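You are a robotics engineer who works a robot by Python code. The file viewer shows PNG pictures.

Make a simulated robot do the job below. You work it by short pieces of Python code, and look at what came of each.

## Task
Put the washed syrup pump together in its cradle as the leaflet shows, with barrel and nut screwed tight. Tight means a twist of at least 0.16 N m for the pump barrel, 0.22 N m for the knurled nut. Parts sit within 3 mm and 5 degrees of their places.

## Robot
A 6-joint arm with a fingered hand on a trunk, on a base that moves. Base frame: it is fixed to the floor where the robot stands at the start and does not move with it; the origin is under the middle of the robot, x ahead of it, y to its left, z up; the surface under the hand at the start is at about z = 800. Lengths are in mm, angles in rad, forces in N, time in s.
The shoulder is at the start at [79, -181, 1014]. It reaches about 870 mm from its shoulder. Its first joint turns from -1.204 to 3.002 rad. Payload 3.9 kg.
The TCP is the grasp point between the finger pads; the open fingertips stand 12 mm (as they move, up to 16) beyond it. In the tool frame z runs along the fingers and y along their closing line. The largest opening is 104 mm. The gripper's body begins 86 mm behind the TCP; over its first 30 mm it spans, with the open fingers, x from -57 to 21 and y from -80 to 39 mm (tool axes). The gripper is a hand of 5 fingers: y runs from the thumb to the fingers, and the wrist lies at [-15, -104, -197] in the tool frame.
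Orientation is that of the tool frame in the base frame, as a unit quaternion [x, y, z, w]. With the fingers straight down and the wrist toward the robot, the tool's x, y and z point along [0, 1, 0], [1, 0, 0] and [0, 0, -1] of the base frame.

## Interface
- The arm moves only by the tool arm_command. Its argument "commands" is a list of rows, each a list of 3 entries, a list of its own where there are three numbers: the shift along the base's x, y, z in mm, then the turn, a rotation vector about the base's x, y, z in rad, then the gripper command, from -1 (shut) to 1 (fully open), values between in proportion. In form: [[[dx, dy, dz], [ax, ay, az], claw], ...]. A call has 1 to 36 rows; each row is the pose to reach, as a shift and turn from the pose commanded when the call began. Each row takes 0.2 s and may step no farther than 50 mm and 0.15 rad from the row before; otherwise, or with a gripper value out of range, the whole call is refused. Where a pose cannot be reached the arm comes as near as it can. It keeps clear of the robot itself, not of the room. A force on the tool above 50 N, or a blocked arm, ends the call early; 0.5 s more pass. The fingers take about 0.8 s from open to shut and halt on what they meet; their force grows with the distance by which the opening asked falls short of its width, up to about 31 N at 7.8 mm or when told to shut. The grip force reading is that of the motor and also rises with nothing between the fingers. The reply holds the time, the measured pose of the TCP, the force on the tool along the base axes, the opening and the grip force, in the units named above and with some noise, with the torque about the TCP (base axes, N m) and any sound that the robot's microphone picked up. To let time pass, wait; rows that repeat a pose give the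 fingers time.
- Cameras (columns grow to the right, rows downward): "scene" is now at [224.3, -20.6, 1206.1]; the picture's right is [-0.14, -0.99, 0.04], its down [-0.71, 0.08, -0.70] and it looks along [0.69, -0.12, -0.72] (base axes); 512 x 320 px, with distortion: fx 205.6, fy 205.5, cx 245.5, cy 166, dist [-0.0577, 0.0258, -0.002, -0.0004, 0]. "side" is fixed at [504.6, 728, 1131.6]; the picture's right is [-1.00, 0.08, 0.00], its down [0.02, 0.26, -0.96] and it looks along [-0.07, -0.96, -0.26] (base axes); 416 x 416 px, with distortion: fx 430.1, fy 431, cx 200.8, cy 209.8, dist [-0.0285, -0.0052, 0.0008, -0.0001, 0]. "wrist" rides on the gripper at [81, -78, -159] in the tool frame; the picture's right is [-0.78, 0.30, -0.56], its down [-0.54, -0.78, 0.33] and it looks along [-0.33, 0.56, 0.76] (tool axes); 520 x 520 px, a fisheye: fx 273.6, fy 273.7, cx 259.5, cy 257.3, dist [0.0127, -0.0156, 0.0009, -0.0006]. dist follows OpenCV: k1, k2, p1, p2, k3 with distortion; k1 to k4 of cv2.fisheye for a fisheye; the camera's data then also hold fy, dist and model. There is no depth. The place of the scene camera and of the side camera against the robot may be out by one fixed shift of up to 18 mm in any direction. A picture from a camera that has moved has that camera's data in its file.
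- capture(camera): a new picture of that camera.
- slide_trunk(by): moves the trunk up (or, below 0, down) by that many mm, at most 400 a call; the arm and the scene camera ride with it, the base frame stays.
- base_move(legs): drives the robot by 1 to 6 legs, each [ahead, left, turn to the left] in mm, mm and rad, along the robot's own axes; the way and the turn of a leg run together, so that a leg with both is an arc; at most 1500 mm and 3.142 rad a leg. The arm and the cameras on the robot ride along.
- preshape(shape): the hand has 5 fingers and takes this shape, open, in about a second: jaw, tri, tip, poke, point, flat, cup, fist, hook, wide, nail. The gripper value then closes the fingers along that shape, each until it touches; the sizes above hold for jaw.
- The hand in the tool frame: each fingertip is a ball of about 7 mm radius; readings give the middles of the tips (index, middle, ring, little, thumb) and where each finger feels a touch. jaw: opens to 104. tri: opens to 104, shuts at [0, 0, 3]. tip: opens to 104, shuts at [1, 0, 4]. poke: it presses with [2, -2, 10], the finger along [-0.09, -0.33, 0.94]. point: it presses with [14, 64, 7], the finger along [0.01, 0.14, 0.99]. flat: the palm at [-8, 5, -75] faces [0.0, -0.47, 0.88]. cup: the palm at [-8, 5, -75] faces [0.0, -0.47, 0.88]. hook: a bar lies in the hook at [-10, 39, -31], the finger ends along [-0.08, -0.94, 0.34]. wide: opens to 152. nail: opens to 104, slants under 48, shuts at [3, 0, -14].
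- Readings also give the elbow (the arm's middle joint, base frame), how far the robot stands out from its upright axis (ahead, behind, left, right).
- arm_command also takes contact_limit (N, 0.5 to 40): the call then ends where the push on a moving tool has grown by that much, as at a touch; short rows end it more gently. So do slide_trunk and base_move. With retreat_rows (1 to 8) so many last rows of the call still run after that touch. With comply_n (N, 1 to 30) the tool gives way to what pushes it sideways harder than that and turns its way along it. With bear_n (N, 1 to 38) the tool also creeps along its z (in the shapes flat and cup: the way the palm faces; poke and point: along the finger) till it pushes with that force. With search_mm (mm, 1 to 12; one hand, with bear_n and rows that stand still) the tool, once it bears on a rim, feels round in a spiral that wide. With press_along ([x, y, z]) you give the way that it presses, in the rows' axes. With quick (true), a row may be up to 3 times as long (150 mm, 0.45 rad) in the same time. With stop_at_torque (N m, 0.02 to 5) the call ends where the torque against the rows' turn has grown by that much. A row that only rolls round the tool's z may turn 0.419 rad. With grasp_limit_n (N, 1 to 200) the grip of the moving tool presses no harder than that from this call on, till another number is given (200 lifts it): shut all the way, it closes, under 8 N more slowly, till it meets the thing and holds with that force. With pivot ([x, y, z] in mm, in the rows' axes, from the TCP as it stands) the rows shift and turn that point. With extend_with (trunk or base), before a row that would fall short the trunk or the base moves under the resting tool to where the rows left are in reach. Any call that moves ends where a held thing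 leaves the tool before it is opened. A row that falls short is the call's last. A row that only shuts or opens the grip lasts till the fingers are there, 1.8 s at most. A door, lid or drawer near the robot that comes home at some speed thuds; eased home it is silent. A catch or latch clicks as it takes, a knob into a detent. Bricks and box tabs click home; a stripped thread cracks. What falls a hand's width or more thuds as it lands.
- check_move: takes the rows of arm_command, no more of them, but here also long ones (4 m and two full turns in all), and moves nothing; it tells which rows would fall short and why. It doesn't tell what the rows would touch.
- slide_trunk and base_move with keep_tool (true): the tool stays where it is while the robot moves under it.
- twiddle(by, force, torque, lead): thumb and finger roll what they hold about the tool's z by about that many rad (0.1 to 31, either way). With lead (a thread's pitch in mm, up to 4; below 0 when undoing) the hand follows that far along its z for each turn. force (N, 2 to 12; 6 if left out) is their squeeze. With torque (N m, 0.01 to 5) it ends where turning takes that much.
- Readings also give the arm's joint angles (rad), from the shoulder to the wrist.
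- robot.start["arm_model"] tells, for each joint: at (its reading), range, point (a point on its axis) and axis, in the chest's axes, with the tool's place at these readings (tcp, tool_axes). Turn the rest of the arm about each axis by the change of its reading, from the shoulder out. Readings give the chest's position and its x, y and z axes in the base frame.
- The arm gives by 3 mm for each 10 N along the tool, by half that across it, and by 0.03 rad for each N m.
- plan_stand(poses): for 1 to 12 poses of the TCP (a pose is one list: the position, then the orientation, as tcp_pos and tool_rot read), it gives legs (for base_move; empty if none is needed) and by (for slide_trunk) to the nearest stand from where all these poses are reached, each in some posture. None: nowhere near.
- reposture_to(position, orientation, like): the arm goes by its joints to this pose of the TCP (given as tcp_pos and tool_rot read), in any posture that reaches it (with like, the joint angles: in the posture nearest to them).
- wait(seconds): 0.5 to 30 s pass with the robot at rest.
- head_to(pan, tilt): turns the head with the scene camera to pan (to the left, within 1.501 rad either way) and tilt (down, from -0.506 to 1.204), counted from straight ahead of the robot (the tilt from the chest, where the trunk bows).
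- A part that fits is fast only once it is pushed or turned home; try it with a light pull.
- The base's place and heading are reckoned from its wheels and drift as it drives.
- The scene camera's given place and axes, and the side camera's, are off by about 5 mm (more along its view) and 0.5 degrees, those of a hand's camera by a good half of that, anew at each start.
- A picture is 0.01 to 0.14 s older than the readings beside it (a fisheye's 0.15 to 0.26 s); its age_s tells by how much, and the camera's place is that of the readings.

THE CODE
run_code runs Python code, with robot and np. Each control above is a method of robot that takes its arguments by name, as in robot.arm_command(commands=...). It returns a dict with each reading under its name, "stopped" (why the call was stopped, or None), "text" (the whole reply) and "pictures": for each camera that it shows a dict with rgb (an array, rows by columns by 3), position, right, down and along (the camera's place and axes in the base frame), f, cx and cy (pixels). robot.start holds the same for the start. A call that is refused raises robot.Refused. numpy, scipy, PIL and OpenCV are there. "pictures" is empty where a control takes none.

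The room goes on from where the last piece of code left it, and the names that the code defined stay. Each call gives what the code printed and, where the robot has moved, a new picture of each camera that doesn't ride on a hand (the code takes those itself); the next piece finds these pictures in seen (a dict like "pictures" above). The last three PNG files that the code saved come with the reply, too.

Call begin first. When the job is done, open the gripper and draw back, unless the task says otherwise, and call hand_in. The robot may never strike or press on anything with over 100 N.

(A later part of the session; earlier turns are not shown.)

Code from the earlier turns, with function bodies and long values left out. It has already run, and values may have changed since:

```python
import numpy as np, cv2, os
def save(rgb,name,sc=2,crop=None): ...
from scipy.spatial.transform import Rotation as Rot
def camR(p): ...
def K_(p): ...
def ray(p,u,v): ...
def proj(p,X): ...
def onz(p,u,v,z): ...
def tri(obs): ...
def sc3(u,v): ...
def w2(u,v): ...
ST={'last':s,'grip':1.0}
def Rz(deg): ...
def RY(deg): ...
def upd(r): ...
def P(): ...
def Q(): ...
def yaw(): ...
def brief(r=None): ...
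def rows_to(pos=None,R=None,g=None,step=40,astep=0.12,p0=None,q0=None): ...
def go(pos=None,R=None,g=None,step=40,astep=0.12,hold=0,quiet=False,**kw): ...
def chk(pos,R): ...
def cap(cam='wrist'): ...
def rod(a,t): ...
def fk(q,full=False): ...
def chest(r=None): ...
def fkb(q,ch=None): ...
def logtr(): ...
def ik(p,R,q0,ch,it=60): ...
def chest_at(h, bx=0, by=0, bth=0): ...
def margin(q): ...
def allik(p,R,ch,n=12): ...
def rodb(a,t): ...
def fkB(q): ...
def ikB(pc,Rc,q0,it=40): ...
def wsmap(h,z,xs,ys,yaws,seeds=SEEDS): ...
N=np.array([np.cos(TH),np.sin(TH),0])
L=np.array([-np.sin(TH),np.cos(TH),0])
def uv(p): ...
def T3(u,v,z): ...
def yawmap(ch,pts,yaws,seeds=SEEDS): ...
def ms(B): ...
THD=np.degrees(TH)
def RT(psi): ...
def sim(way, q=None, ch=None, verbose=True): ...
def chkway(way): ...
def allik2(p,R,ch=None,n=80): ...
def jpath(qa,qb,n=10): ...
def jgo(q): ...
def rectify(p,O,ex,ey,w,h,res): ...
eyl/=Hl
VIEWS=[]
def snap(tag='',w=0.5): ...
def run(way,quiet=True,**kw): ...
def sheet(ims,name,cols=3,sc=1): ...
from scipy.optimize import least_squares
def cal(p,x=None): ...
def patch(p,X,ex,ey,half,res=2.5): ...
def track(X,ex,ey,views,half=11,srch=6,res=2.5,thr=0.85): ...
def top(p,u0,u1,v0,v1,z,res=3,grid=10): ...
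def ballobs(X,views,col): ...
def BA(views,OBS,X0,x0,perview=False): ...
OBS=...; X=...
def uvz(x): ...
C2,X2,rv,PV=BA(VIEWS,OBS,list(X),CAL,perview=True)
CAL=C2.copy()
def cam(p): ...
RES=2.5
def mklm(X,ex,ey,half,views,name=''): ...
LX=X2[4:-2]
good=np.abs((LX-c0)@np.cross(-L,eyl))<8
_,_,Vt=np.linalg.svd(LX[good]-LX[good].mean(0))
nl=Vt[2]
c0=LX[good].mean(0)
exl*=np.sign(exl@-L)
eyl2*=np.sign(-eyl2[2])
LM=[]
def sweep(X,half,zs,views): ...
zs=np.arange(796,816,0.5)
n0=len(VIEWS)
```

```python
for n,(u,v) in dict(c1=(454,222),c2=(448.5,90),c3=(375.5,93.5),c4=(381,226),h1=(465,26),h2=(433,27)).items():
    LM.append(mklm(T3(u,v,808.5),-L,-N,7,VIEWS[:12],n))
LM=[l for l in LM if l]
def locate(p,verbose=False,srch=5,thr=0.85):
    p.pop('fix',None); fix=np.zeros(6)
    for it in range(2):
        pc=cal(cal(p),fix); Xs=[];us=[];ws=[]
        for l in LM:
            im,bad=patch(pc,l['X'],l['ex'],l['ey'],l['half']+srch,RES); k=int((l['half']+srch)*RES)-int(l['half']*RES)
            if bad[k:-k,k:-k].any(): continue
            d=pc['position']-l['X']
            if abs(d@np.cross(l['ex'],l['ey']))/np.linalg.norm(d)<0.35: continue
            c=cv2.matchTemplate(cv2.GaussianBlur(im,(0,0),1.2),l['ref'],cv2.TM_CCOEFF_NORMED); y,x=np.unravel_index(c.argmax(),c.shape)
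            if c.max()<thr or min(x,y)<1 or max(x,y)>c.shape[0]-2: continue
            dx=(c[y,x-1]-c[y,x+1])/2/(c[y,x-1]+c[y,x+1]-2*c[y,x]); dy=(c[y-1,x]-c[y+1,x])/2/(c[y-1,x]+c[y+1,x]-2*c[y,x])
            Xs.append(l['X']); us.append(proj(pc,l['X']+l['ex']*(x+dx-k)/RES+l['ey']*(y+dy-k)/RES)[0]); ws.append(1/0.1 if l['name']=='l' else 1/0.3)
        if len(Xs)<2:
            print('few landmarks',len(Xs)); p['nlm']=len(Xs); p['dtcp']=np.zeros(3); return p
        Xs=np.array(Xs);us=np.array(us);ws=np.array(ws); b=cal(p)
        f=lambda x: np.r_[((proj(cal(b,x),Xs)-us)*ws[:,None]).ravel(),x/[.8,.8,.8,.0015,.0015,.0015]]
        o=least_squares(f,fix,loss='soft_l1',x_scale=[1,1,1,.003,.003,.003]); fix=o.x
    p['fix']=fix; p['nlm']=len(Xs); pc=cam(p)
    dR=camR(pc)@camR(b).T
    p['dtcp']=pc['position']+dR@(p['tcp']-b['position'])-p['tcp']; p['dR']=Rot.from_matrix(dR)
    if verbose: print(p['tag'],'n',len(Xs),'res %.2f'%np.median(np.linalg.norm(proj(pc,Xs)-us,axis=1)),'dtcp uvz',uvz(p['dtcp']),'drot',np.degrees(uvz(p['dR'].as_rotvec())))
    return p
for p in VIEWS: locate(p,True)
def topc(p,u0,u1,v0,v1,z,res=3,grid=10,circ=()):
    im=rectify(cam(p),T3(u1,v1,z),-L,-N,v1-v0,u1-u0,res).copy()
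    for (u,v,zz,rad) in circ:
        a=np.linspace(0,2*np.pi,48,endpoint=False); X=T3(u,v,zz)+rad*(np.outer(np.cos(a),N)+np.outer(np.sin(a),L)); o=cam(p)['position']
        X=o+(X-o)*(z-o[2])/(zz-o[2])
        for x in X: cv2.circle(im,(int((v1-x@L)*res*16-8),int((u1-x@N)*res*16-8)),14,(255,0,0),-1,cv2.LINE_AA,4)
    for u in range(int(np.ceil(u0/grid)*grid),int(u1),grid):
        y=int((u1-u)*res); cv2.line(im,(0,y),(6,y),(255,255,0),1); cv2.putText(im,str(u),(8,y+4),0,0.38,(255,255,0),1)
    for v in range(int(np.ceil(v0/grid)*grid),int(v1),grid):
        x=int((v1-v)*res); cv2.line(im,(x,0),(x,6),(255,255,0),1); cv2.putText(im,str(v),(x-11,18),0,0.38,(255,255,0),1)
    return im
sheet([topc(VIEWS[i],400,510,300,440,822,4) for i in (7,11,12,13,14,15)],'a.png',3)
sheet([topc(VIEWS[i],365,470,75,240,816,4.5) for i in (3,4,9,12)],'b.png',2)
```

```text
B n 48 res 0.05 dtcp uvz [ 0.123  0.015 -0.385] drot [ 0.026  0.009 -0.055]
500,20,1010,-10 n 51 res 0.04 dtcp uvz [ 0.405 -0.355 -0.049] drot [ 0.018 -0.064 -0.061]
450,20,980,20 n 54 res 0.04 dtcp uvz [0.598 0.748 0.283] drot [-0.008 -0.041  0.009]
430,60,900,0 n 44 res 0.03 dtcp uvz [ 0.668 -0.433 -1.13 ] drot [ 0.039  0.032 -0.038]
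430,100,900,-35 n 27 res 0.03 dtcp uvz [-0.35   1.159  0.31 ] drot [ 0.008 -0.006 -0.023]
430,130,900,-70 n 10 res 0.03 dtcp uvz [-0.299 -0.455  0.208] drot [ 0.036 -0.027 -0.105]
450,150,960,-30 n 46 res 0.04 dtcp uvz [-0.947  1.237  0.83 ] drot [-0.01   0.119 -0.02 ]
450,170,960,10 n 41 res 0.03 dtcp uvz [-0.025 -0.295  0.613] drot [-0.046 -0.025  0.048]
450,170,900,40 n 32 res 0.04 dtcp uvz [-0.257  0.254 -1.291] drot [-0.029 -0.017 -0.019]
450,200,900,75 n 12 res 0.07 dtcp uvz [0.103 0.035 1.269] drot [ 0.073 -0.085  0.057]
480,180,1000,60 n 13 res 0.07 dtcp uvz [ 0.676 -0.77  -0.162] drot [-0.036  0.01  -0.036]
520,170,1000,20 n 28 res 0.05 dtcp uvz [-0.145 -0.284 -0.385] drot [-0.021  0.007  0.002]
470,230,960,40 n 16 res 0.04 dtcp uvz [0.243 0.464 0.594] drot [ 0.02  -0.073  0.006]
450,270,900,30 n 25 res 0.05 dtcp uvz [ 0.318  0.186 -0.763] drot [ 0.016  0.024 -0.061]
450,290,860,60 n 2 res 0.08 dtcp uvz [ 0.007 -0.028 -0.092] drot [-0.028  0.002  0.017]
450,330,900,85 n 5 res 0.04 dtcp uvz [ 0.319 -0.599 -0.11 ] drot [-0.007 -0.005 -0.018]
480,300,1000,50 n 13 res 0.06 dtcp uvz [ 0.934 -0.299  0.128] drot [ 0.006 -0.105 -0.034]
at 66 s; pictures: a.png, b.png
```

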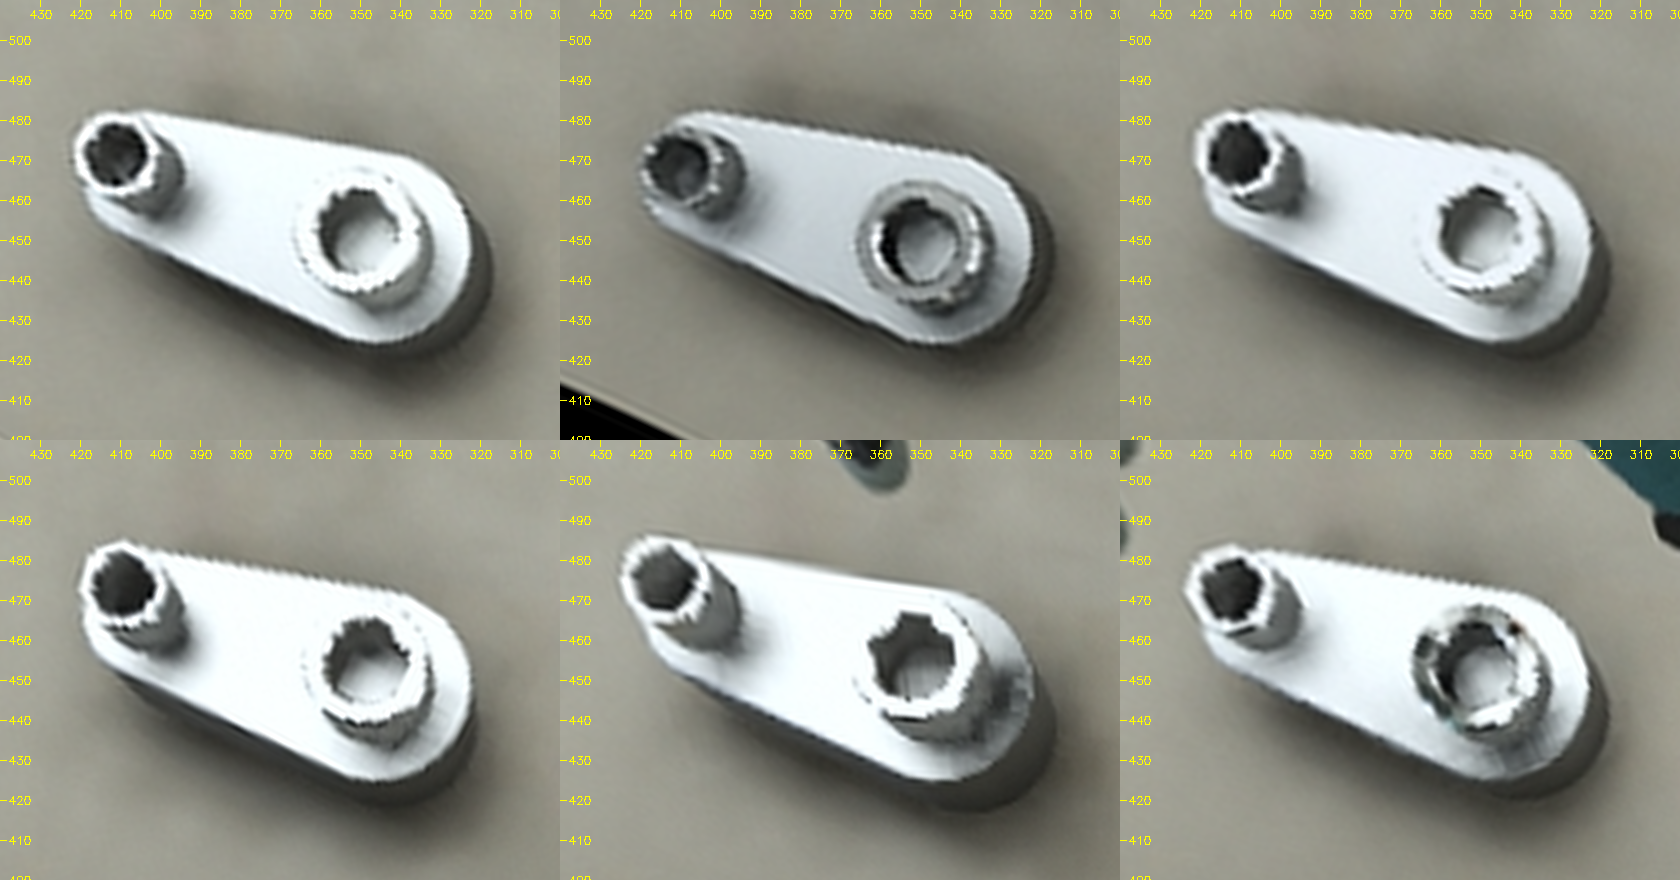

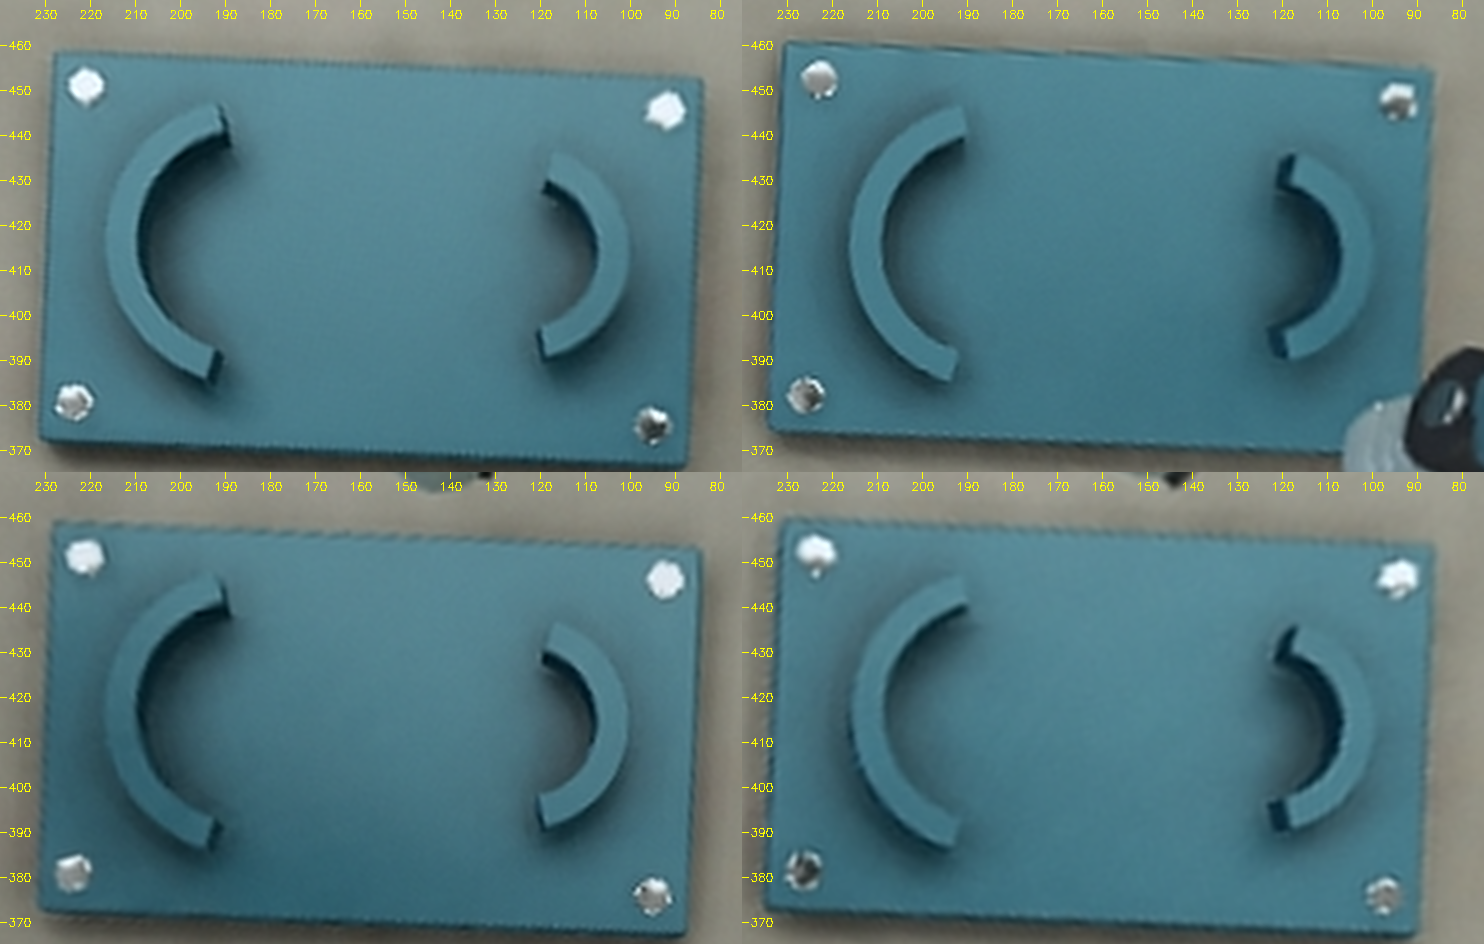

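```python
run([(T3(450,230,980),RT(10))])
def grip(g,n=1,**kw):
    ST['grip']=g; return upd(robot.arm_command(commands=[[[0,0,0],[0,0,0],float(g)]]*n,**kw))
SH={}; ims=[]; ims2=[]
for sh in ['jaw','tri','tip','nail']:
    r=upd(robot.preshape(shape=sh)); print(sh); SH[sh]=[]
    for g in [1,0.5,0,-0.25,-0.5,-0.75,-1]:
        r=grip(g,2); print(' ',g,r['finger_gap'],r['gripper_force'],r['fingertips']); SH[sh].append((g,r['finger_gap'],r['fingertips']))
        if g==-0.5:
            robot.wait(seconds=0.5); ims.append(cap()['rgb'][150:450,150:450]); d=cap('side'); u,v=proj(d,P())[0].astype(int); ims2.append(cv2.resize(d['rgb'][v-80:v+20,u-50:u+50],(300,300),interpolation=cv2.INTER_CUBIC))
    grip(1)
sheet(ims+ims2,'a.png',4,1.5)
```

```text
jaw
  1 103.6 0.0 [[6.0, 58.0, 3.3], [-11.1, 59.4, 4.1], [-28.3, 58.6, 0.2], [-43.2, 56.8, -19.0], [-0.9, -59.5, 1.5]]
  0.5 78.8 0.2 [[5.8, 46.4, 3.7], [-10.9, 45.8, 4.1], [-26.6, 46.8, 0.0], [-41.4, 46.4, -14.3], [0.4, -46.5, 3.1]]
  0 51.4 0.0 [[5.7, 33.0, 3.7], [-10.6, 33.1, 3.8], [-26.9, 34.0, 0.1], [-41.6, 35.8, -12.3], [-0.5, -32.6, 3.1]]
  -0.25 39.4 0.1 [[5.8, 26.5, 3.5], [-11.3, 25.5, 4.4], [-27.0, 27.7, 0.3], [-43.0, 28.7, -11.4], [-1.6, -27.2, 3.3]]
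  -0.5 27.1 0.1 [[5.3, 18.8, 4.0], [-11.0, 18.8, 3.3], [-26.2, 20.5, 1.4], [-42.6, 23.3, -12.5], [0.5, -19.4, 2.1]]
  -0.75 11.6 0.0 [[5.9, 8.2, 3.4], [-11.0, 11.2, 3.5], [-26.5, 13.7, 0.6], [-42.7, 16.4, -11.6], [1.7, -3.3, 0.3]]
  -1 0.0 30.6 [[7.0, 0.8, 3.5], [-9.8, 4.8, 3.0], [-26.8, 3.7, 0.5], [-43.0, 5.1, -11.8], [-1.0, 4.8, -0.9]]
tri
  1 96.3 0.0 [[7.3, 58.1, 2.3], [-9.0, 58.8, 3.9], [-25.5, -7.5, -54.9], [-36.6, -8.2, -60.9], [0.7, -59.6, 2.4]]
  0.5 80.4 0.1 [[9.5, 46.0, 3.7], [-9.4, 46.6, 4.2], [-25.2, -7.3, -56.2], [-35.8, -8.4, -62.1], [-0.1, -46.9, 3.3]]
  0 50.9 0.0 [[7.8, 32.9, 4.2], [-8.6, 32.7, 4.0], [-25.2, -7.3, -56.2], [-35.8, -8.4, -62.1], [0.8, -34.5, 3.8]]
  -0.25 36.3 0.1 [[8.4, 26.2, 4.1], [-9.2, 26.2, 3.9], [-25.9, -6.8, -55.2], [-36.6, -7.6, -62.3], [-0.4, -27.3, 3.4]]
  -0.5 26.0 0.1 [[8.9, 20.5, 4.0], [-8.9, 20.2, 4.4], [-25.9, -6.8, -55.2], [-36.0, -7.9, -62.1], [-0.1, -21.1, 3.4]]
  -0.75 12.7 0.1 [[8.4, 13.3, 3.5], [-8.2, 13.4, 4.3], [-25.9, -6.8, -55.2], [-36.0, -8.2, -60.4], [0.0, -14.7, 2.7]]
  -1 0.0 30.8 [[9.8, 1.7, 3.8], [-8.0, 1.2, 2.0], [-25.6, -6.2, -58.6], [-35.6, -8.8, -64.1], [0.4, -2.5, 1.2]]
tip
  1 96.1 0.0 [[1.8, 58.0, 2.2], [-9.2, -3.8, -45.3], [-25.0, -6.7, -55.5], [-36.7, -7.8, -61.5], [-1.0, -60.0, 2.0]]
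  0.5 80.2 0.1 [[-0.2, 46.0, 3.8], [-9.1, -3.8, -46.3], [-25.0, -6.7, -55.5], [-36.7, -7.8, -61.5], [-0.2, -46.9, 2.9]]
  0 50.0 0.1 [[0.6, 33.5, 3.8], [-9.1, -3.8, -46.3], [-24.4, -7.1, -56.0], [-36.2, -7.5, -61.0], [-0.4, -34.4, 3.3]]
  -0.25 38.6 0.0 [[0.1, 27.2, 4.0], [-9.1, -3.8, -46.3], [-24.4, -7.1, -56.0], [-37.1, -7.7, -62.3], [-0.2, -27.7, 2.5]]
  -0.5 25.3 0.0 [[-0.3, 19.8, 4.5], [-9.1, -3.8, -46.3], [-24.4, -7.1, -56.0], [-36.2, -8.4, -61.7], [-0.8, -21.1, 3.0]]
  -0.75 12.4 0.0 [[1.9, 13.6, 4.3], [-9.3, -4.0, -47.9], [-25.1, -6.8, -56.4], [-36.2, -8.4, -61.7], [0.0, -14.3, 3.5]]
  -1 0.0 31.3 [[1.7, 3.3, 4.4], [-8.9, -4.3, -52.3], [-24.7, -6.9, -60.4], [-35.4, -8.1, -66.4], [-4.8, -0.5, 1.1]]
nail
  1 93.3 0.1 [[-0.6, 54.1, 4.0], [-9.2, -3.9, -47.3], [-24.1, -7.8, -54.8], [-36.0, -7.2, -61.3], [0.0, -59.1, 1.1]]
  0.5 79.7 0.1 [[0.2, 44.8, 3.6], [-9.2, -3.9, -47.3], [-24.1, -7.8, -54.8], [-37.0, -7.6, -62.3], [-0.3, -44.1, 3.4]]
  0 51.4 0.1 [[-0.2, 32.1, -10.3], [-9.2, -3.9, -47.3], [-24.1, -7.8, -54.8], [-35.6, -8.0, -61.8], [0.6, -33.5, -11.6]]
  -0.25 38.3 0.1 [[1.2, 26.3, -14.2], [-9.2, -3.9, -47.3], [-24.1, -7.8, -54.8], [-37.1, -8.0, -61.0], [1.1, -27.0, -14.5]]
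  -0.5 26.2 0.0 [[1.6, 20.0, -14.0], [-9.2, -3.9, -47.3], [-24.1, -7.8, -54.8], [-35.7, -8.2, -62.3], [1.7, -20.8, -15.6]]
  -0.75 13.1 0.1 [[3.6, 14.1, -13.2], [-9.2, -3.9, -47.3], [-24.8, -7.6, -55.9], [-36.2, -8.4, -62.5], [1.8, -15.0, -14.7]]
  -1 0.1 31.1 [[3.7, 4.1, -12.3], [-8.0, -4.1, -51.0], [-25.0, -7.2, -59.0], [-35.9, -8.5, -64.4], [2.8, -6.9, -15.4]]
at 123 s; pictures: scene, side, a.png
```

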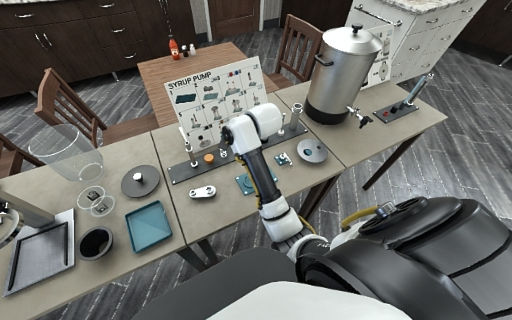

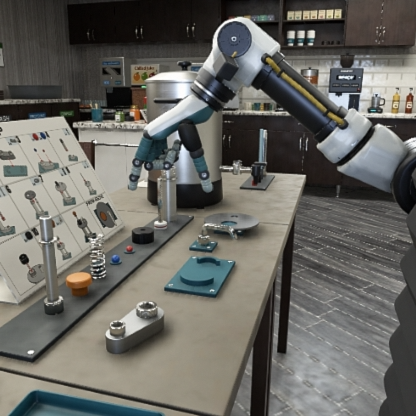

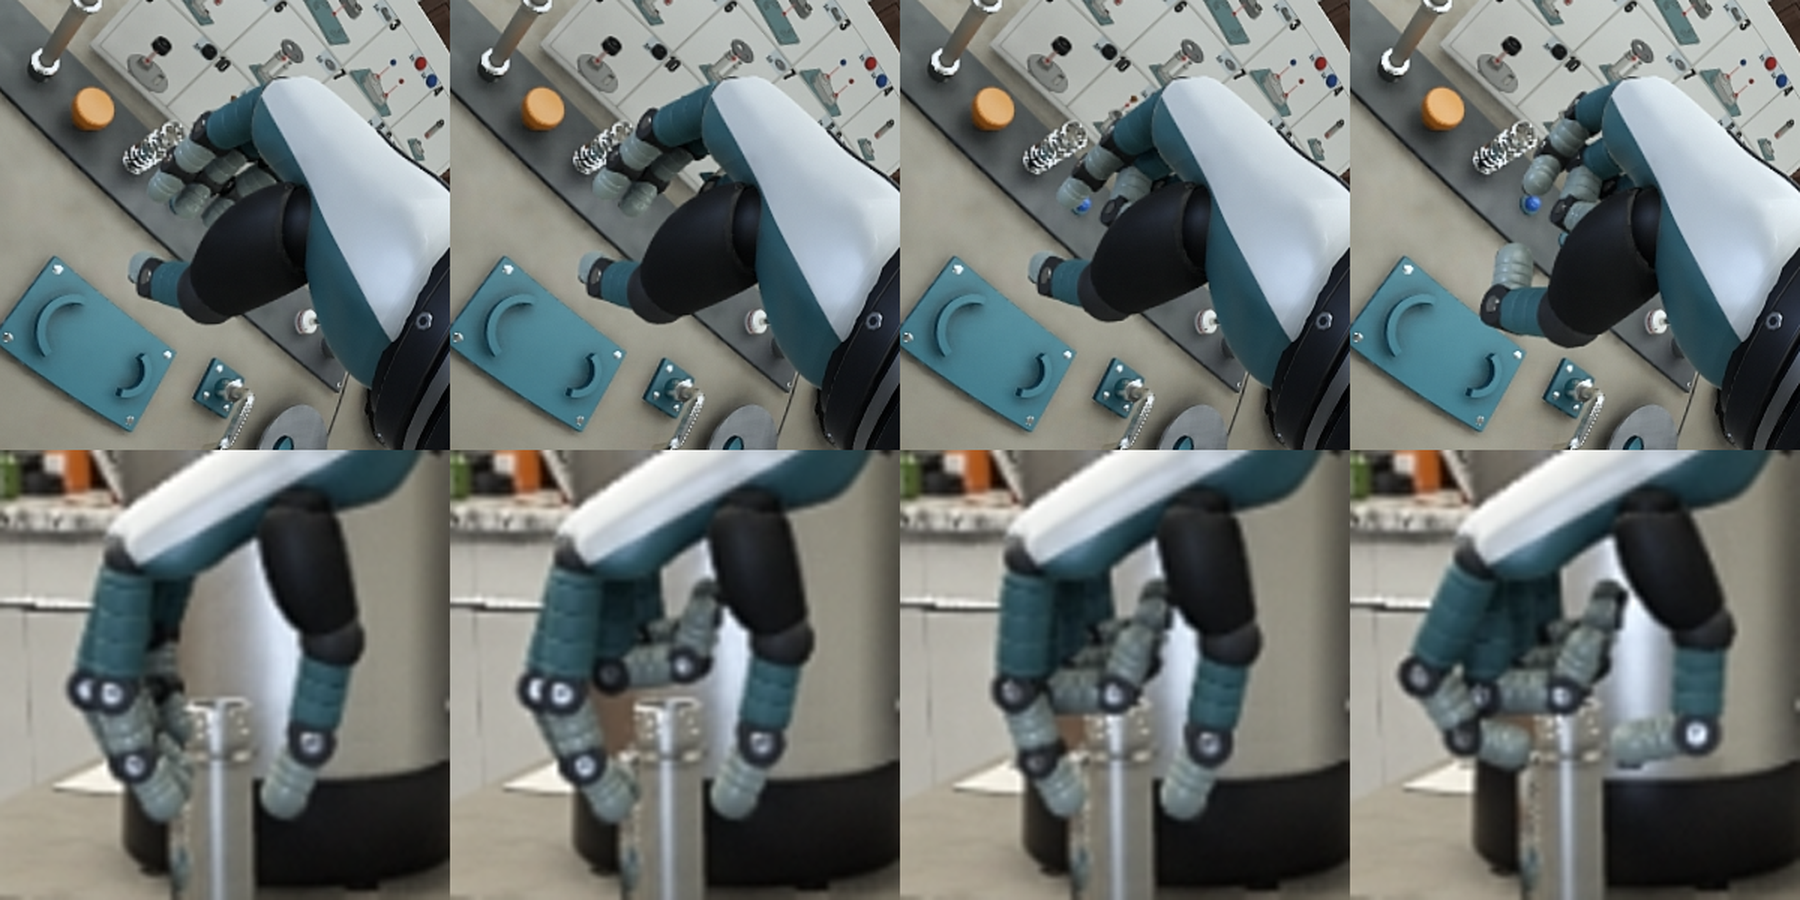

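```python
from scipy.optimize import minimize
from scipy.ndimage import map_coordinates
def gray(p):
    if 'g' not in p: p['g']=cv2.GaussianBlur(np.asarray(p['rgb']).astype(np.float32).mean(2),(0,0),0.6)
    return p['g']
def samp(p,pc,X,img=None):
    m=proj(pc,X); return map_coordinates(gray(p) if img is None else img,[m[:,1],m[:,0]],order=1,mode='nearest')
def hull(x):
    cu,cv_,ang,R1,R2,D,z=x; a=np.radians(ang); ax=np.cos(a)*N+np.sin(a)*L; ay=np.cross([0,0,1],ax); c1=T3(cu,cv_,z); c2=c1+D*ax
    t0=np.arccos((R1-R2)/D); pts=[];nr=[]
    for t in np.linspace(t0,2*np.pi-t0,40): n=np.cos(t)*ax+np.sin(t)*ay; pts.append(c1+R1*n); nr.append(n)
    for t in np.linspace(-t0,t0,20): n=np.cos(t)*ax+np.sin(t)*ay; pts.append(c2+R2*n); nr.append(n)
    for sg in (1,-1):
        n=np.cos(t0)*ax+sg*np.sin(t0)*ay
        for f in np.linspace(0,1,25): pts.append((c1+R1*n)*(1-f)+(c2+R2*n)*f); nr.append(n)
    return np.array(pts),np.array(nr)
def fit_hull(x0,views,fixed={}):
    cams=[cam(p) for p in views]
    def f(x):
        x=x.copy()
        for k,v in fixed.items(): x[k]=v
        X,n=hull(x); return -sum(np.sum(np.clip(samp(p,c,X-0.6*n)-samp(p,c,X+0.6*n),-20,70)) for p,c in zip(views,cams))
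    o=minimize(f,np.array(x0,float),method='Powell',options=dict(xtol=0.02,direc=np.eye(7)*0.3)); x=o.x
    for k,v in fixed.items(): x[k]=v
    return x
H=fit_hull([448.2,345.8,72.2,23.5,16,60,822],[VIEWS[i] for i in (7,8,10,11,12,13,14,15,16)]); print(H)
yaws=np.arange(-105,136,7.5)
ch=chest(); rp=ST['last']['robot x, y, heading']
for h in [150,200,250,300,320]:
    c2=chest_at(h,rp[0],rp[1],rp[2]); print(h)
    for nm,pt in [('hous',T3(455,367,815)),('mid',T3(420,290,815)),('crad',T3(416,160,830))]:
        print('  ',nm,ms(yawmap(c2,[pt],yaws+THD)[0]))
print(yaws)
```

```text
[448.011 345.699  72.441  23.558  15.727  60.021 822.91 ]
150
   hous ..................++###++........
   mid ..............+#########++.......
   crad ..+########################+.....
200
   hous .................++#######++.....
   mid ............++############+......
   crad +##########################+.....
250
   hous ................++###########++..
   mid ++........+++###############+....
   crad ############################+....
300
   hous ..............+++################
   mid ++++++++++++##################+++
   crad #############################++..
320
   hous ..............+++################
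   mid ++++++++++++##################+++
   crad #############################++..
[-105.   -97.5  -90.   -82.5  -75.   -67.5  -60.   -52.5  -45.   -37.5  -30.   -22.5  -15.    -7.5    0.     7.5   15.    22.5   30.    37.5   45.
   52.5   60.    67.5   75.    82.5   90.    97.5  105.   112.5  120.   127.5  135. ]
at 123 s; pictures: none, as the robot has not moved
```

```python
def circ3(u,v,z,R,n=48,a0=0,a1=360):
    a=np.radians(np.linspace(a0,a1,n,endpoint=False)); nr=np.outer(np.cos(a),N)+np.outer(np.sin(a),L); return T3(u,v,z)+R*nr,nr
def zoom(p,X,half,sc=8,curves=(),pc=None):
    # virtual pinhole looking at X, z up; half in mm
    pc=pc or (cam(p) if p['model']=='fisheye' else p); o=pc['position']; d=X-o; d/=np.linalg.norm(d); ex=np.cross(d,[0,0,1.]); ex/=np.linalg.norm(ex); ey=np.cross(d,ex)
    hx,hy=(half,half) if np.isscalar(half) else half
    im=rectify(pc,X-ex*hx-ey*hy,ex,ey,2*hx,2*hy,sc).copy()
    for k,c in enumerate(curves):
        c=np.atleast_2d(c); c=o+(c-o)*(((X-o)@d)/((c-o)@d))[:,None]
        for x in c: cv2.circle(im,(int((((x-X)@ex+hx)*sc-.5)*16),int((((x-X)@ey+hy)*sc-.5)*16)),16,[(255,0,0),(0,255,0),(255,0,255),(255,255,0)][k%4],-1,cv2.LINE_AA,4)
    return im
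a=np.radians(H[2]); hs=(H[0]+60*np.cos(a),H[1]+60*np.sin(a))
cb=[circ3(H[0],H[1],823,16)[0],circ3(H[0],H[1],835,16)[0],circ3(H[0],H[1],835,10.5)[0]]
cs_=[circ3(*hs,823,10)[0],circ3(*hs,835,10)[0],circ3(*hs,835,7.5)[0]]
sheet([zoom(VIEWS[i],T3(H[0],H[1],828),28,7,cb) for i in (9,11,14,15)]+[zoom(VIEWS[i],T3(*hs,828),28,7,cs_) for i in (9,11,14,15)],'a.png',4)
sheet([zoom(VIEWS[i],T3(H[0],H[1],828),28,7) for i in (9,11,14,15)]+[zoom(VIEWS[i],T3(*hs,828),28,7) for i in (9,11,14,15)],'b.png',4)
d=cap('side'); save(d['rgb'],'c.png',8,(20,200,190,370))
```

```text
at 125 s; pictures: a.png, b.png, c.png
```

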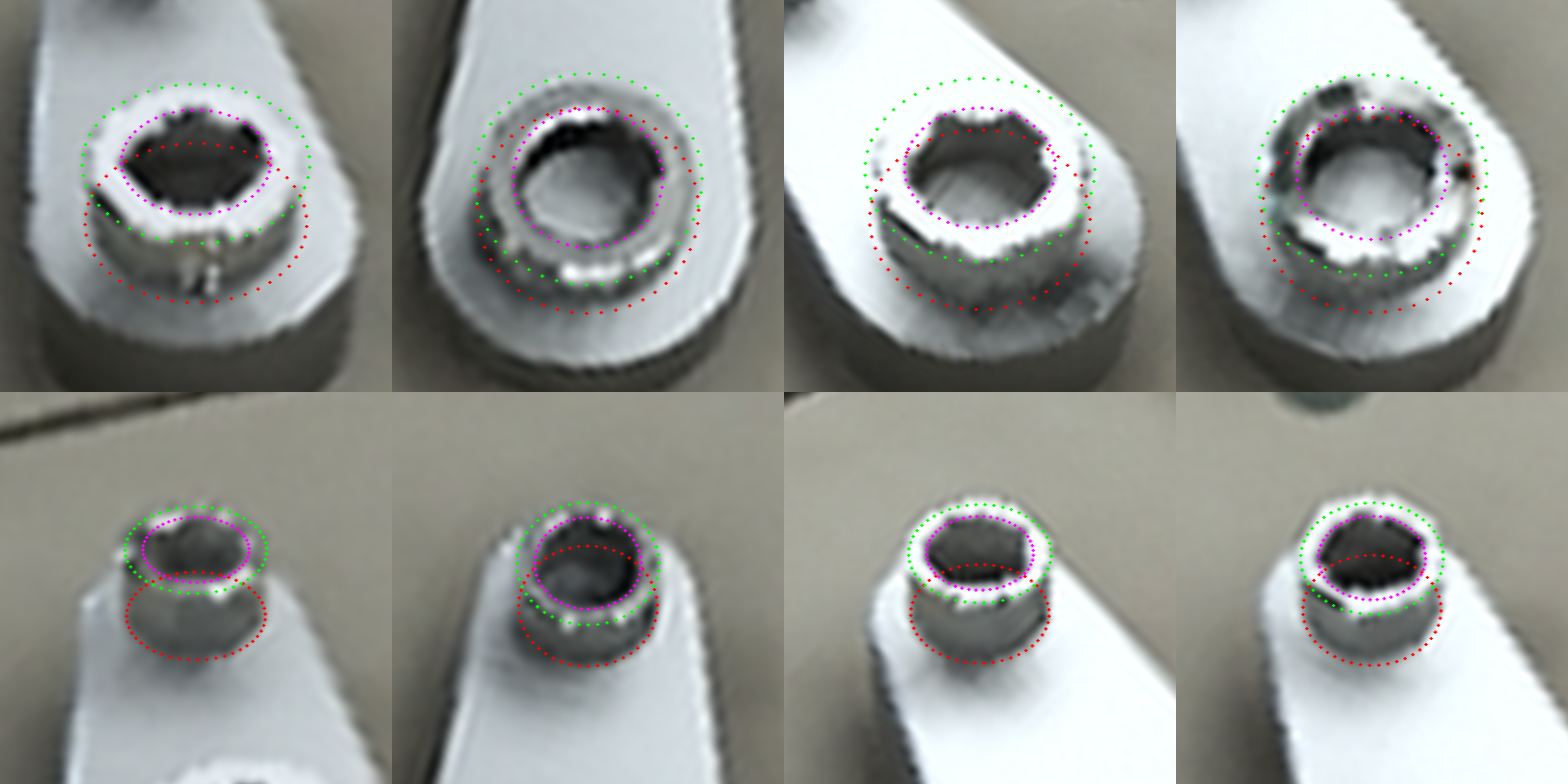

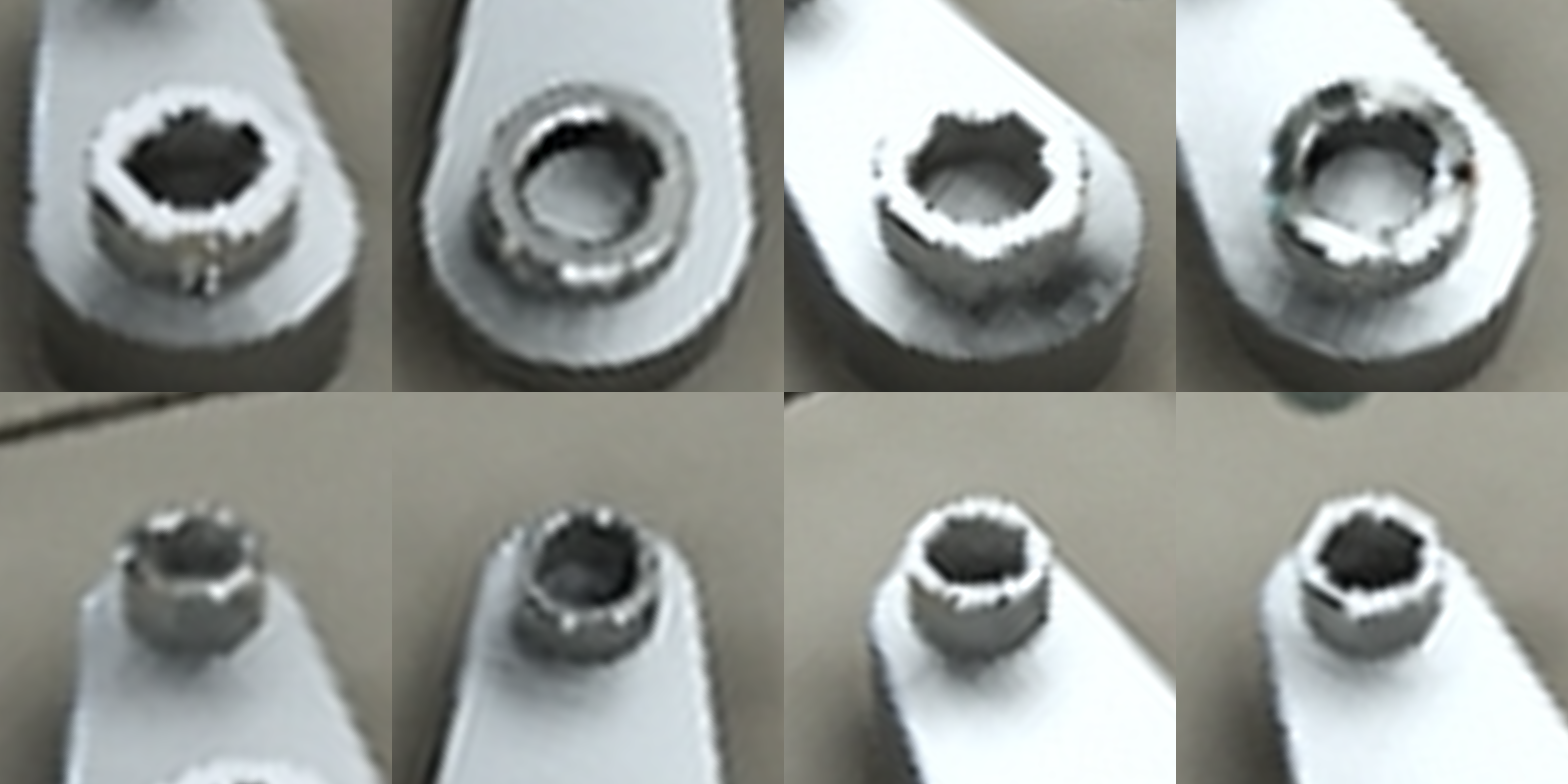

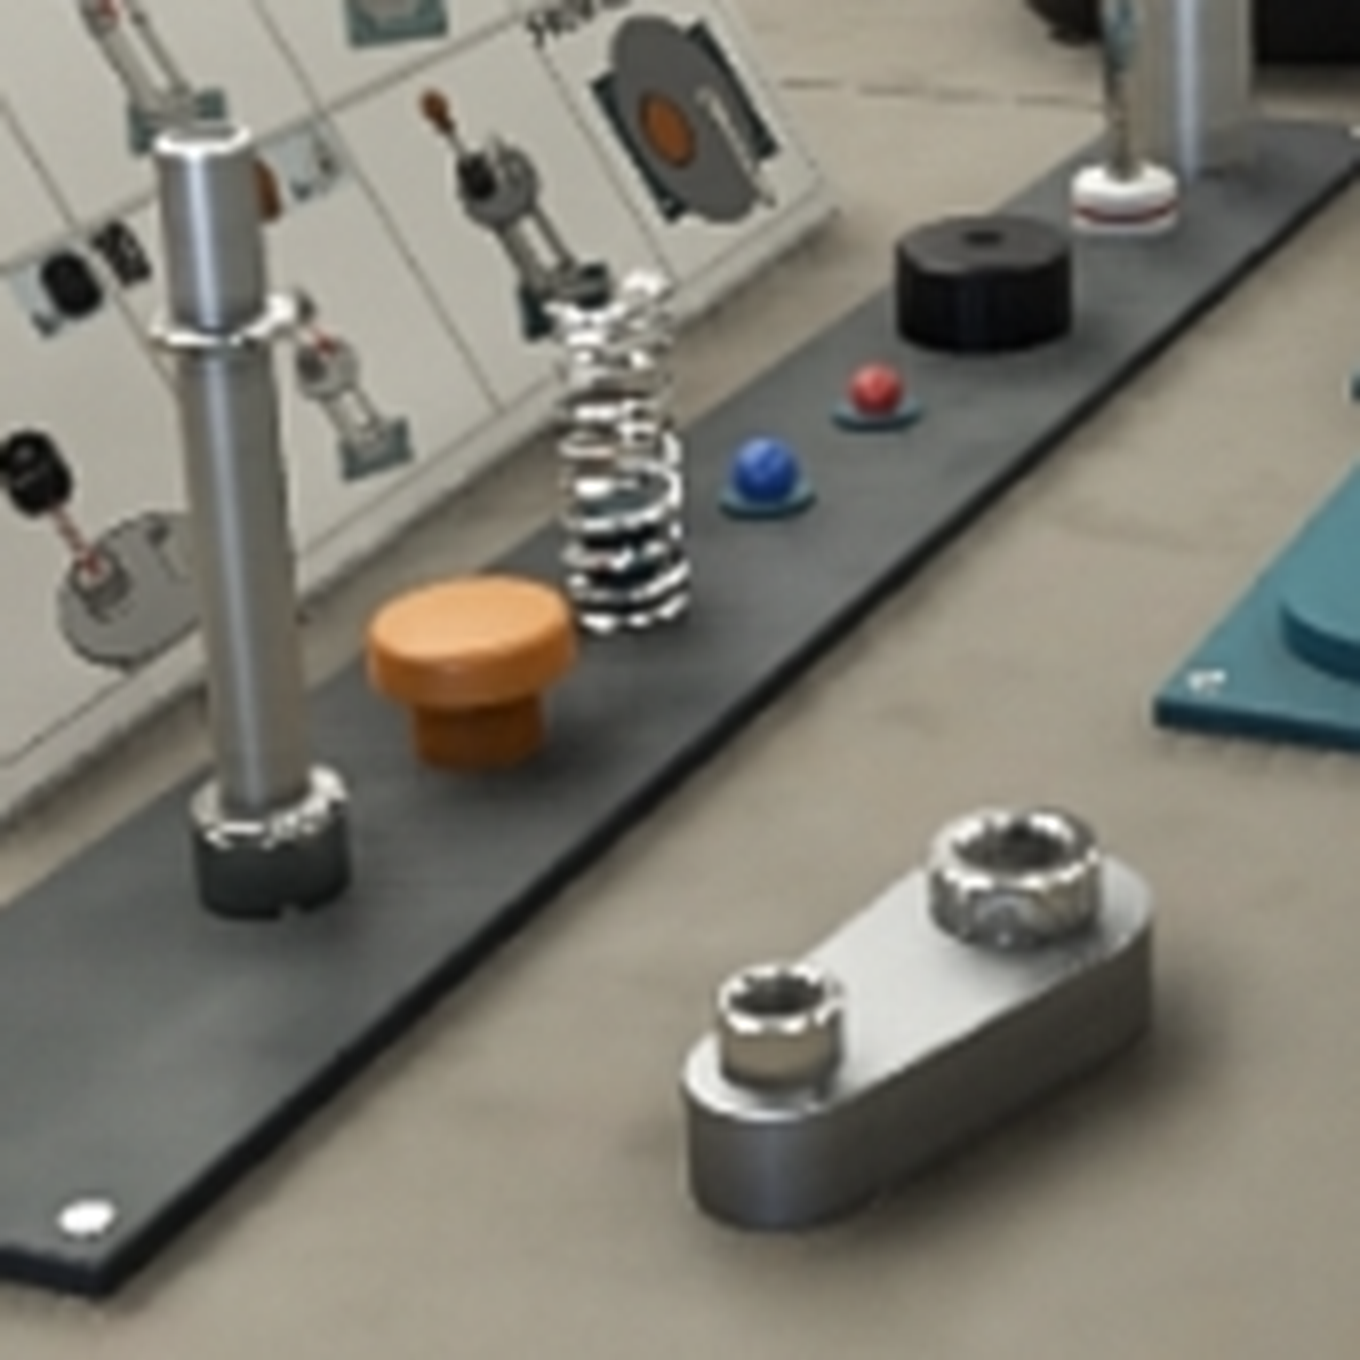

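```python
def gval(gap): return float(np.clip(gap/52.-1,-1,1))
def fine(pos,R,n=3,tol=0.35):
    for i in range(n):
        if np.linalg.norm(P()-pos)<tol and (Q()*R.inv()).magnitude()<0.003: break
        r=go(pos,R,quiet=True,hold=1)
        if r['stopped']: brief(); raise Exception('stopped')
def st():
    r=ST['last']; z=Q().as_matrix()[:,2]
    print('uvz',np.round(uvz(P()),1),'psi %.1f'%(yaw()-THD),'tilt',np.round(np.degrees(uv(z)),1),'F',np.round(uvz(np.array(r.get('mean force',r['contact_force']))),1),'T',np.round(uvz(np.array(r['torque'])),2),'gap',r['finger_gap'],'gf',r['gripper_force'],'stop',r['stopped'])
def extra(r=None):
    r=r or ST['last']; skip=('clock','tcp_pos','tool_rot','contact_force','torque:','finger_gap','gripper_force','shape','joint angles','elbow','trunk travel','robot x','stands out','chest','head pan')
    print('\n'.join(l for l in r['text'].split('\n') if not l.startswith(skip)))
def down(d,lim=3,step=2,**kw):
    n=int(np.ceil(d/step)); r=upd(robot.arm_command(commands=[[[0,0,-d*(i+1)/n],[0,0,0],ST['grip']] for i in range(n)],contact_limit=lim,**kw)); st(); return r
def rel(dz=0,du=0,dv=0,step=10,hold=0,**kw):
    d=T3(du,dv,dz); n=int(max(1,np.ceil(np.linalg.norm(d)/step))); rows=[[(d*(i+1)/n).tolist(),[0,0,0],ST['grip']] for i in range(n)]
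    r=upd(robot.arm_command(commands=rows+[rows[-1]]*hold,**kw)); st(); return r
CB=(416.0,184.8); CANG=-92.2
upd(robot.preshape(shape='tri')); grip(gval(46))
ps=82; pe=ps+(CANG-H[2])
way=[(T3(448,345.7,900),RT(ps)),(T3(448,345.7,835),RT(ps)),(T3(448,345.7,870),RT(ps)),(T3(430,260,880),RT(30)),(T3(*CB,880),RT(-20)),(T3(*CB,880),RT(pe)),(T3(*CB,840),RT(pe))]
sim(way); chkway(way)
run(way[:1]); run([(T3(448,345.7,852),RT(ps))]); fine(T3(448,345.7,852),RT(ps)); st()
p=locate(snap('h'),True); save(p['rgb'],'a.png',2)
```

```text
ok q [ 0.369 -0.048  1.615  0.616 -1.821 -1.215] min margin 0.19
ok q [ 0.349 -0.044  1.43   0.601 -1.654 -1.335] min margin 0.24
ok q [ 0.355 -0.046  1.536  0.606 -1.746 -1.27 ] min margin 0.26
ok q [ 0.063  0.073  1.894  0.381 -1.381 -0.474] min margin 0.30
ok q [-0.025  0.024  1.894 -0.193 -1.259  0.352] min margin 0.43
ok q [ 0.196 -0.172  1.536 -0.81  -1.622  1.372] min margin 0.23
ok q [ 0.178 -0.158  1.427 -0.795 -1.531  1.46 ] min margin 0.24
would fall short: row 6, 7 (row 6: the arm would meet the robot's body; short by 0.0 mm and 1.082 rad; another posture of the arm reaches the last pose; with extend_with the robot looks for a place from which the rows are in reach)
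uvz [448.  345.3 853. ] psi 81.9 tilt [0.1 0. ] F [-0.2  0.3  1.5] T [-0.02  0.    0.  ] gap 45.7 gf 0.0 stop None
h n 2 res 0.14 dtcp uvz [0.339 1.356 0.91 ] drot [ 0.044 -0.109 -0.075]
at 135 s; pictures: scene, side, a.png
```

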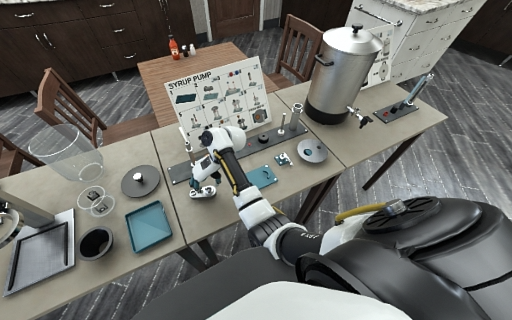

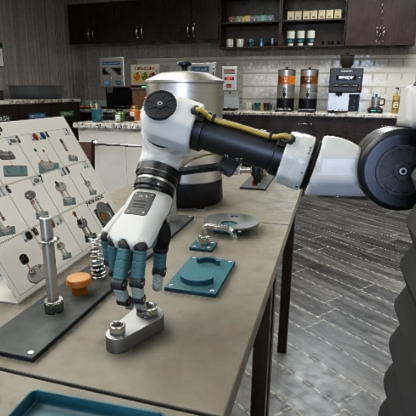

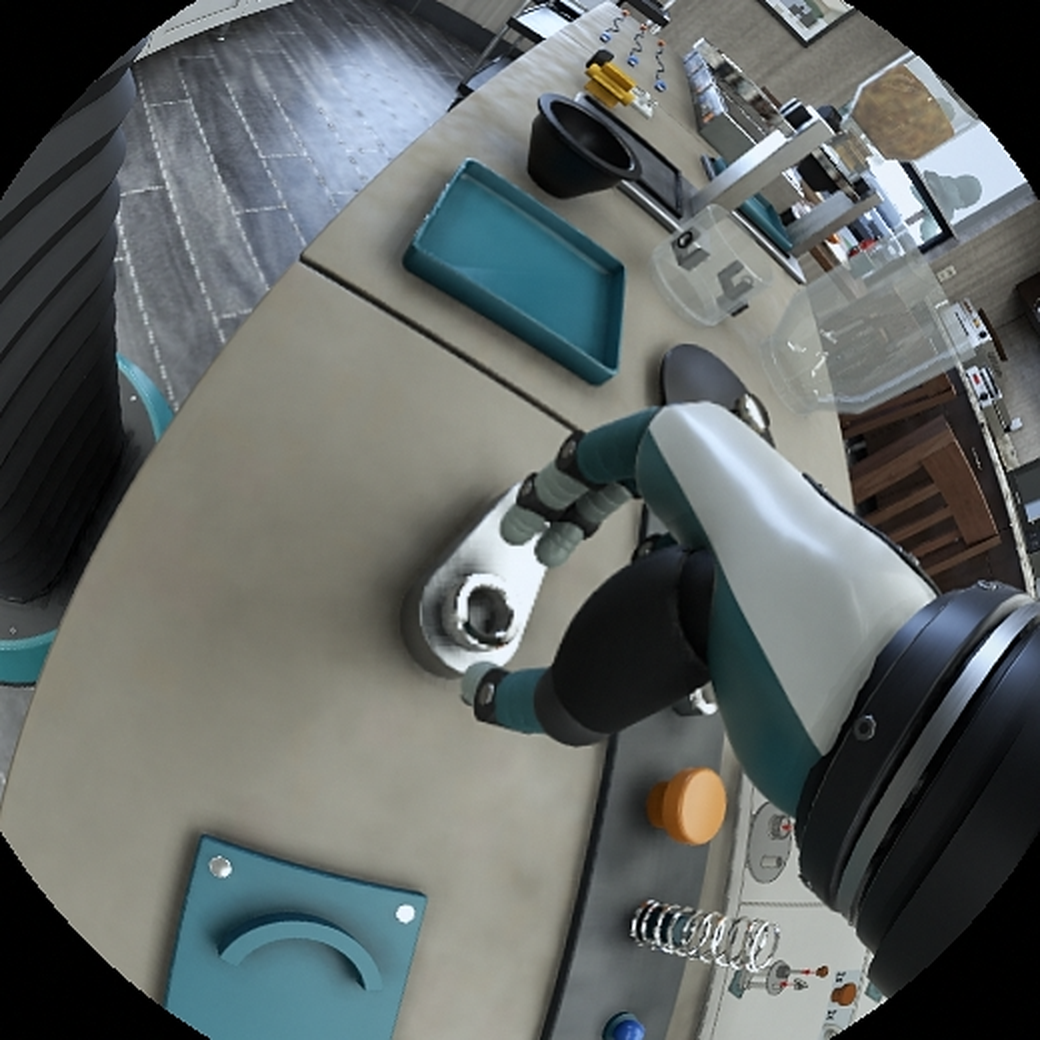

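```python
def okway(way):
    p0,q0=P(),Q(); rows=[[ (np.array(p,float)-p0).tolist(),(R*q0.inv()).as_rotvec().tolist(),ST['grip']] for p,R in way]
    t=robot.check_move(commands=rows)['text'].split('\n')[0]; return t
def probe(pos,ps0,pss):
    out=[]
    for ps in pss:
        t=okway([(P()+[0,0,30],Q()),(pos,RT(ps0)),(pos,RT(ps))]); q=allik2(pos,RT(ps),n=20); q=[x for x in q if x[5]<0 and x[1]<1.3]
        out.append((ps,'short' not in t,np.round(q[0][:2],2).tolist() if q else None))
    return out
print(okway([(P()+[0,0,10],Q())]))
for u,v,z in [(448,345,835),(430,290,835),(450,280,835),(416,185,840),(416,185,880),(416,165,820),(416,185,1000)]:
    print((u,v,z),probe(T3(u,v,z),60,[45,30,15,0,-15,-30,-60]))
```

```text
every row is in reach
(448, 345, 835) [(45, True, [0.16, -0.13]), (30, False, [0.1, -0.2]), (15, False, [0.07, -0.28]), (0, False, [0.05, -0.35]), (-15, False, None), (-30, False, None), (-60, False, None)]
(430, 290, 835) [(45, True, [0.1, 0.04]), (30, True, [0.05, -0.03]), (15, False, [0.01, -0.12]), (0, False, [-0.01, -0.21]), (-15, False, [-0.01, -0.28]), (-30, False, [0.01, -0.33]), (-60, False, [0.11, -0.38])]
(450, 280, 835) [(45, True, [0.16, 0.07]), (30, True, [0.11, 0.0]), (15, False, [0.07, -0.08]), (0, False, [0.05, -0.16]), (-15, False, [0.05, -0.23]), (-30, False, [0.07, -0.29]), (-60, False, [0.17, -0.34])]
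(416, 185, 840) [(45, True, [0.06, 0.38]), (30, True, [-0.01, 0.33]), (15, True, [-0.04, 0.25]), (0, True, [-0.06, 0.15]), (-15, True, [-0.05, 0.05]), (-30, False, [-0.03, -0.03]), (-60, False, [0.07, -0.13])]
(416, 185, 880) [(45, True, [0.06, 0.43]), (30, True, [-0.0, 0.37]), (15, True, [-0.03, 0.28]), (0, True, [-0.04, 0.17]), (-15, True, [-0.03, 0.06]), (-30, False, [-0.01, -0.03]), (-60, False, [0.09, -0.14])]
(416, 165, 820) [(45, True, [0.06, 0.41]), (30, True, [-0.0, 0.37]), (15, True, [-0.05, 0.29]), (0, True, [-0.06, 0.2]), (-15, True, [-0.06, 0.11]), (-30, True, [-0.03, 0.04]), (-60, False, [0.07, -0.07])]
(416, 185, 1000) [(45, True, [0.14, 0.61]), (30, True, [0.09, 0.54]), (15, True, [0.08, 0.41]), (0, True, [0.1, 0.24]), (-15, True, [0.12, 0.08]), (-30, True, [0.16, -0.04]), (-60, False, [0.24, -0.18])]
at 135 s; pictures: scene, side
```

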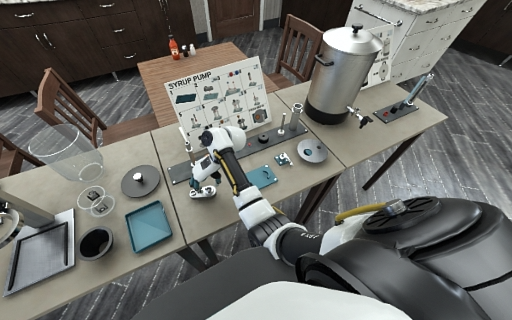

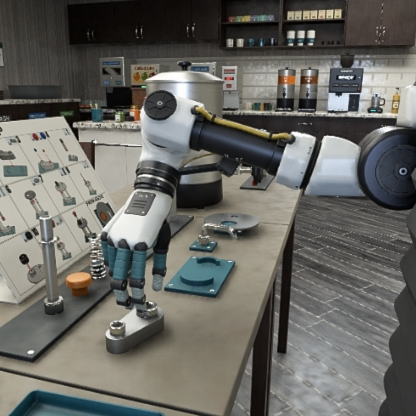

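```python
ps=98
run([(T3(448,345.2,853),RT(ps))]); fine(T3(448,345.2,850),RT(ps)); st()
print(okway([(T3(448,345,835),RT(ps)),(T3(448,345,850),RT(ps)),(T3(425,295,850),RT(38)),(T3(425,295,835),RT(38))]))
r=down(20,lim=3,step=1.5); extra()
```

```text
uvz [449.2 345.3 847.8] psi 97.9 tilt [-0.2 -0.1] F [ 0.2 -0.8  0.6] T [-0.01  0.02 -0.02] gap 45.7 gf 0.0 stop None
every row is in reach
uvz [447.1 345.6 834.5] psi 97.9 tilt [-0.2 -0.1] F [0.6 0.  0.2] T [ 0.01 -0.03 -0.01] gap 45.7 gf 0.1 stop stopped in row 12: the force on the tool changed by as much as was asked; the commanded pose now lies on the row's line, as far along as the tool got
fingertips: [[9.1, 29.7, 3.6], [-9.0, 30.4, 3.8], [-25.0, -7.2, -55.6], [-35.6, -7.6, -60.9], [0.3, -30.7, 3.2]]
joints allow a turn about the tool's z of: [1.047, -1.571]
stopped in row 12: the force on the tool changed by as much as was asked; the commanded pose now lies on the row's line, as far along as the tool got
at 141 s; pictures: scene, side
```

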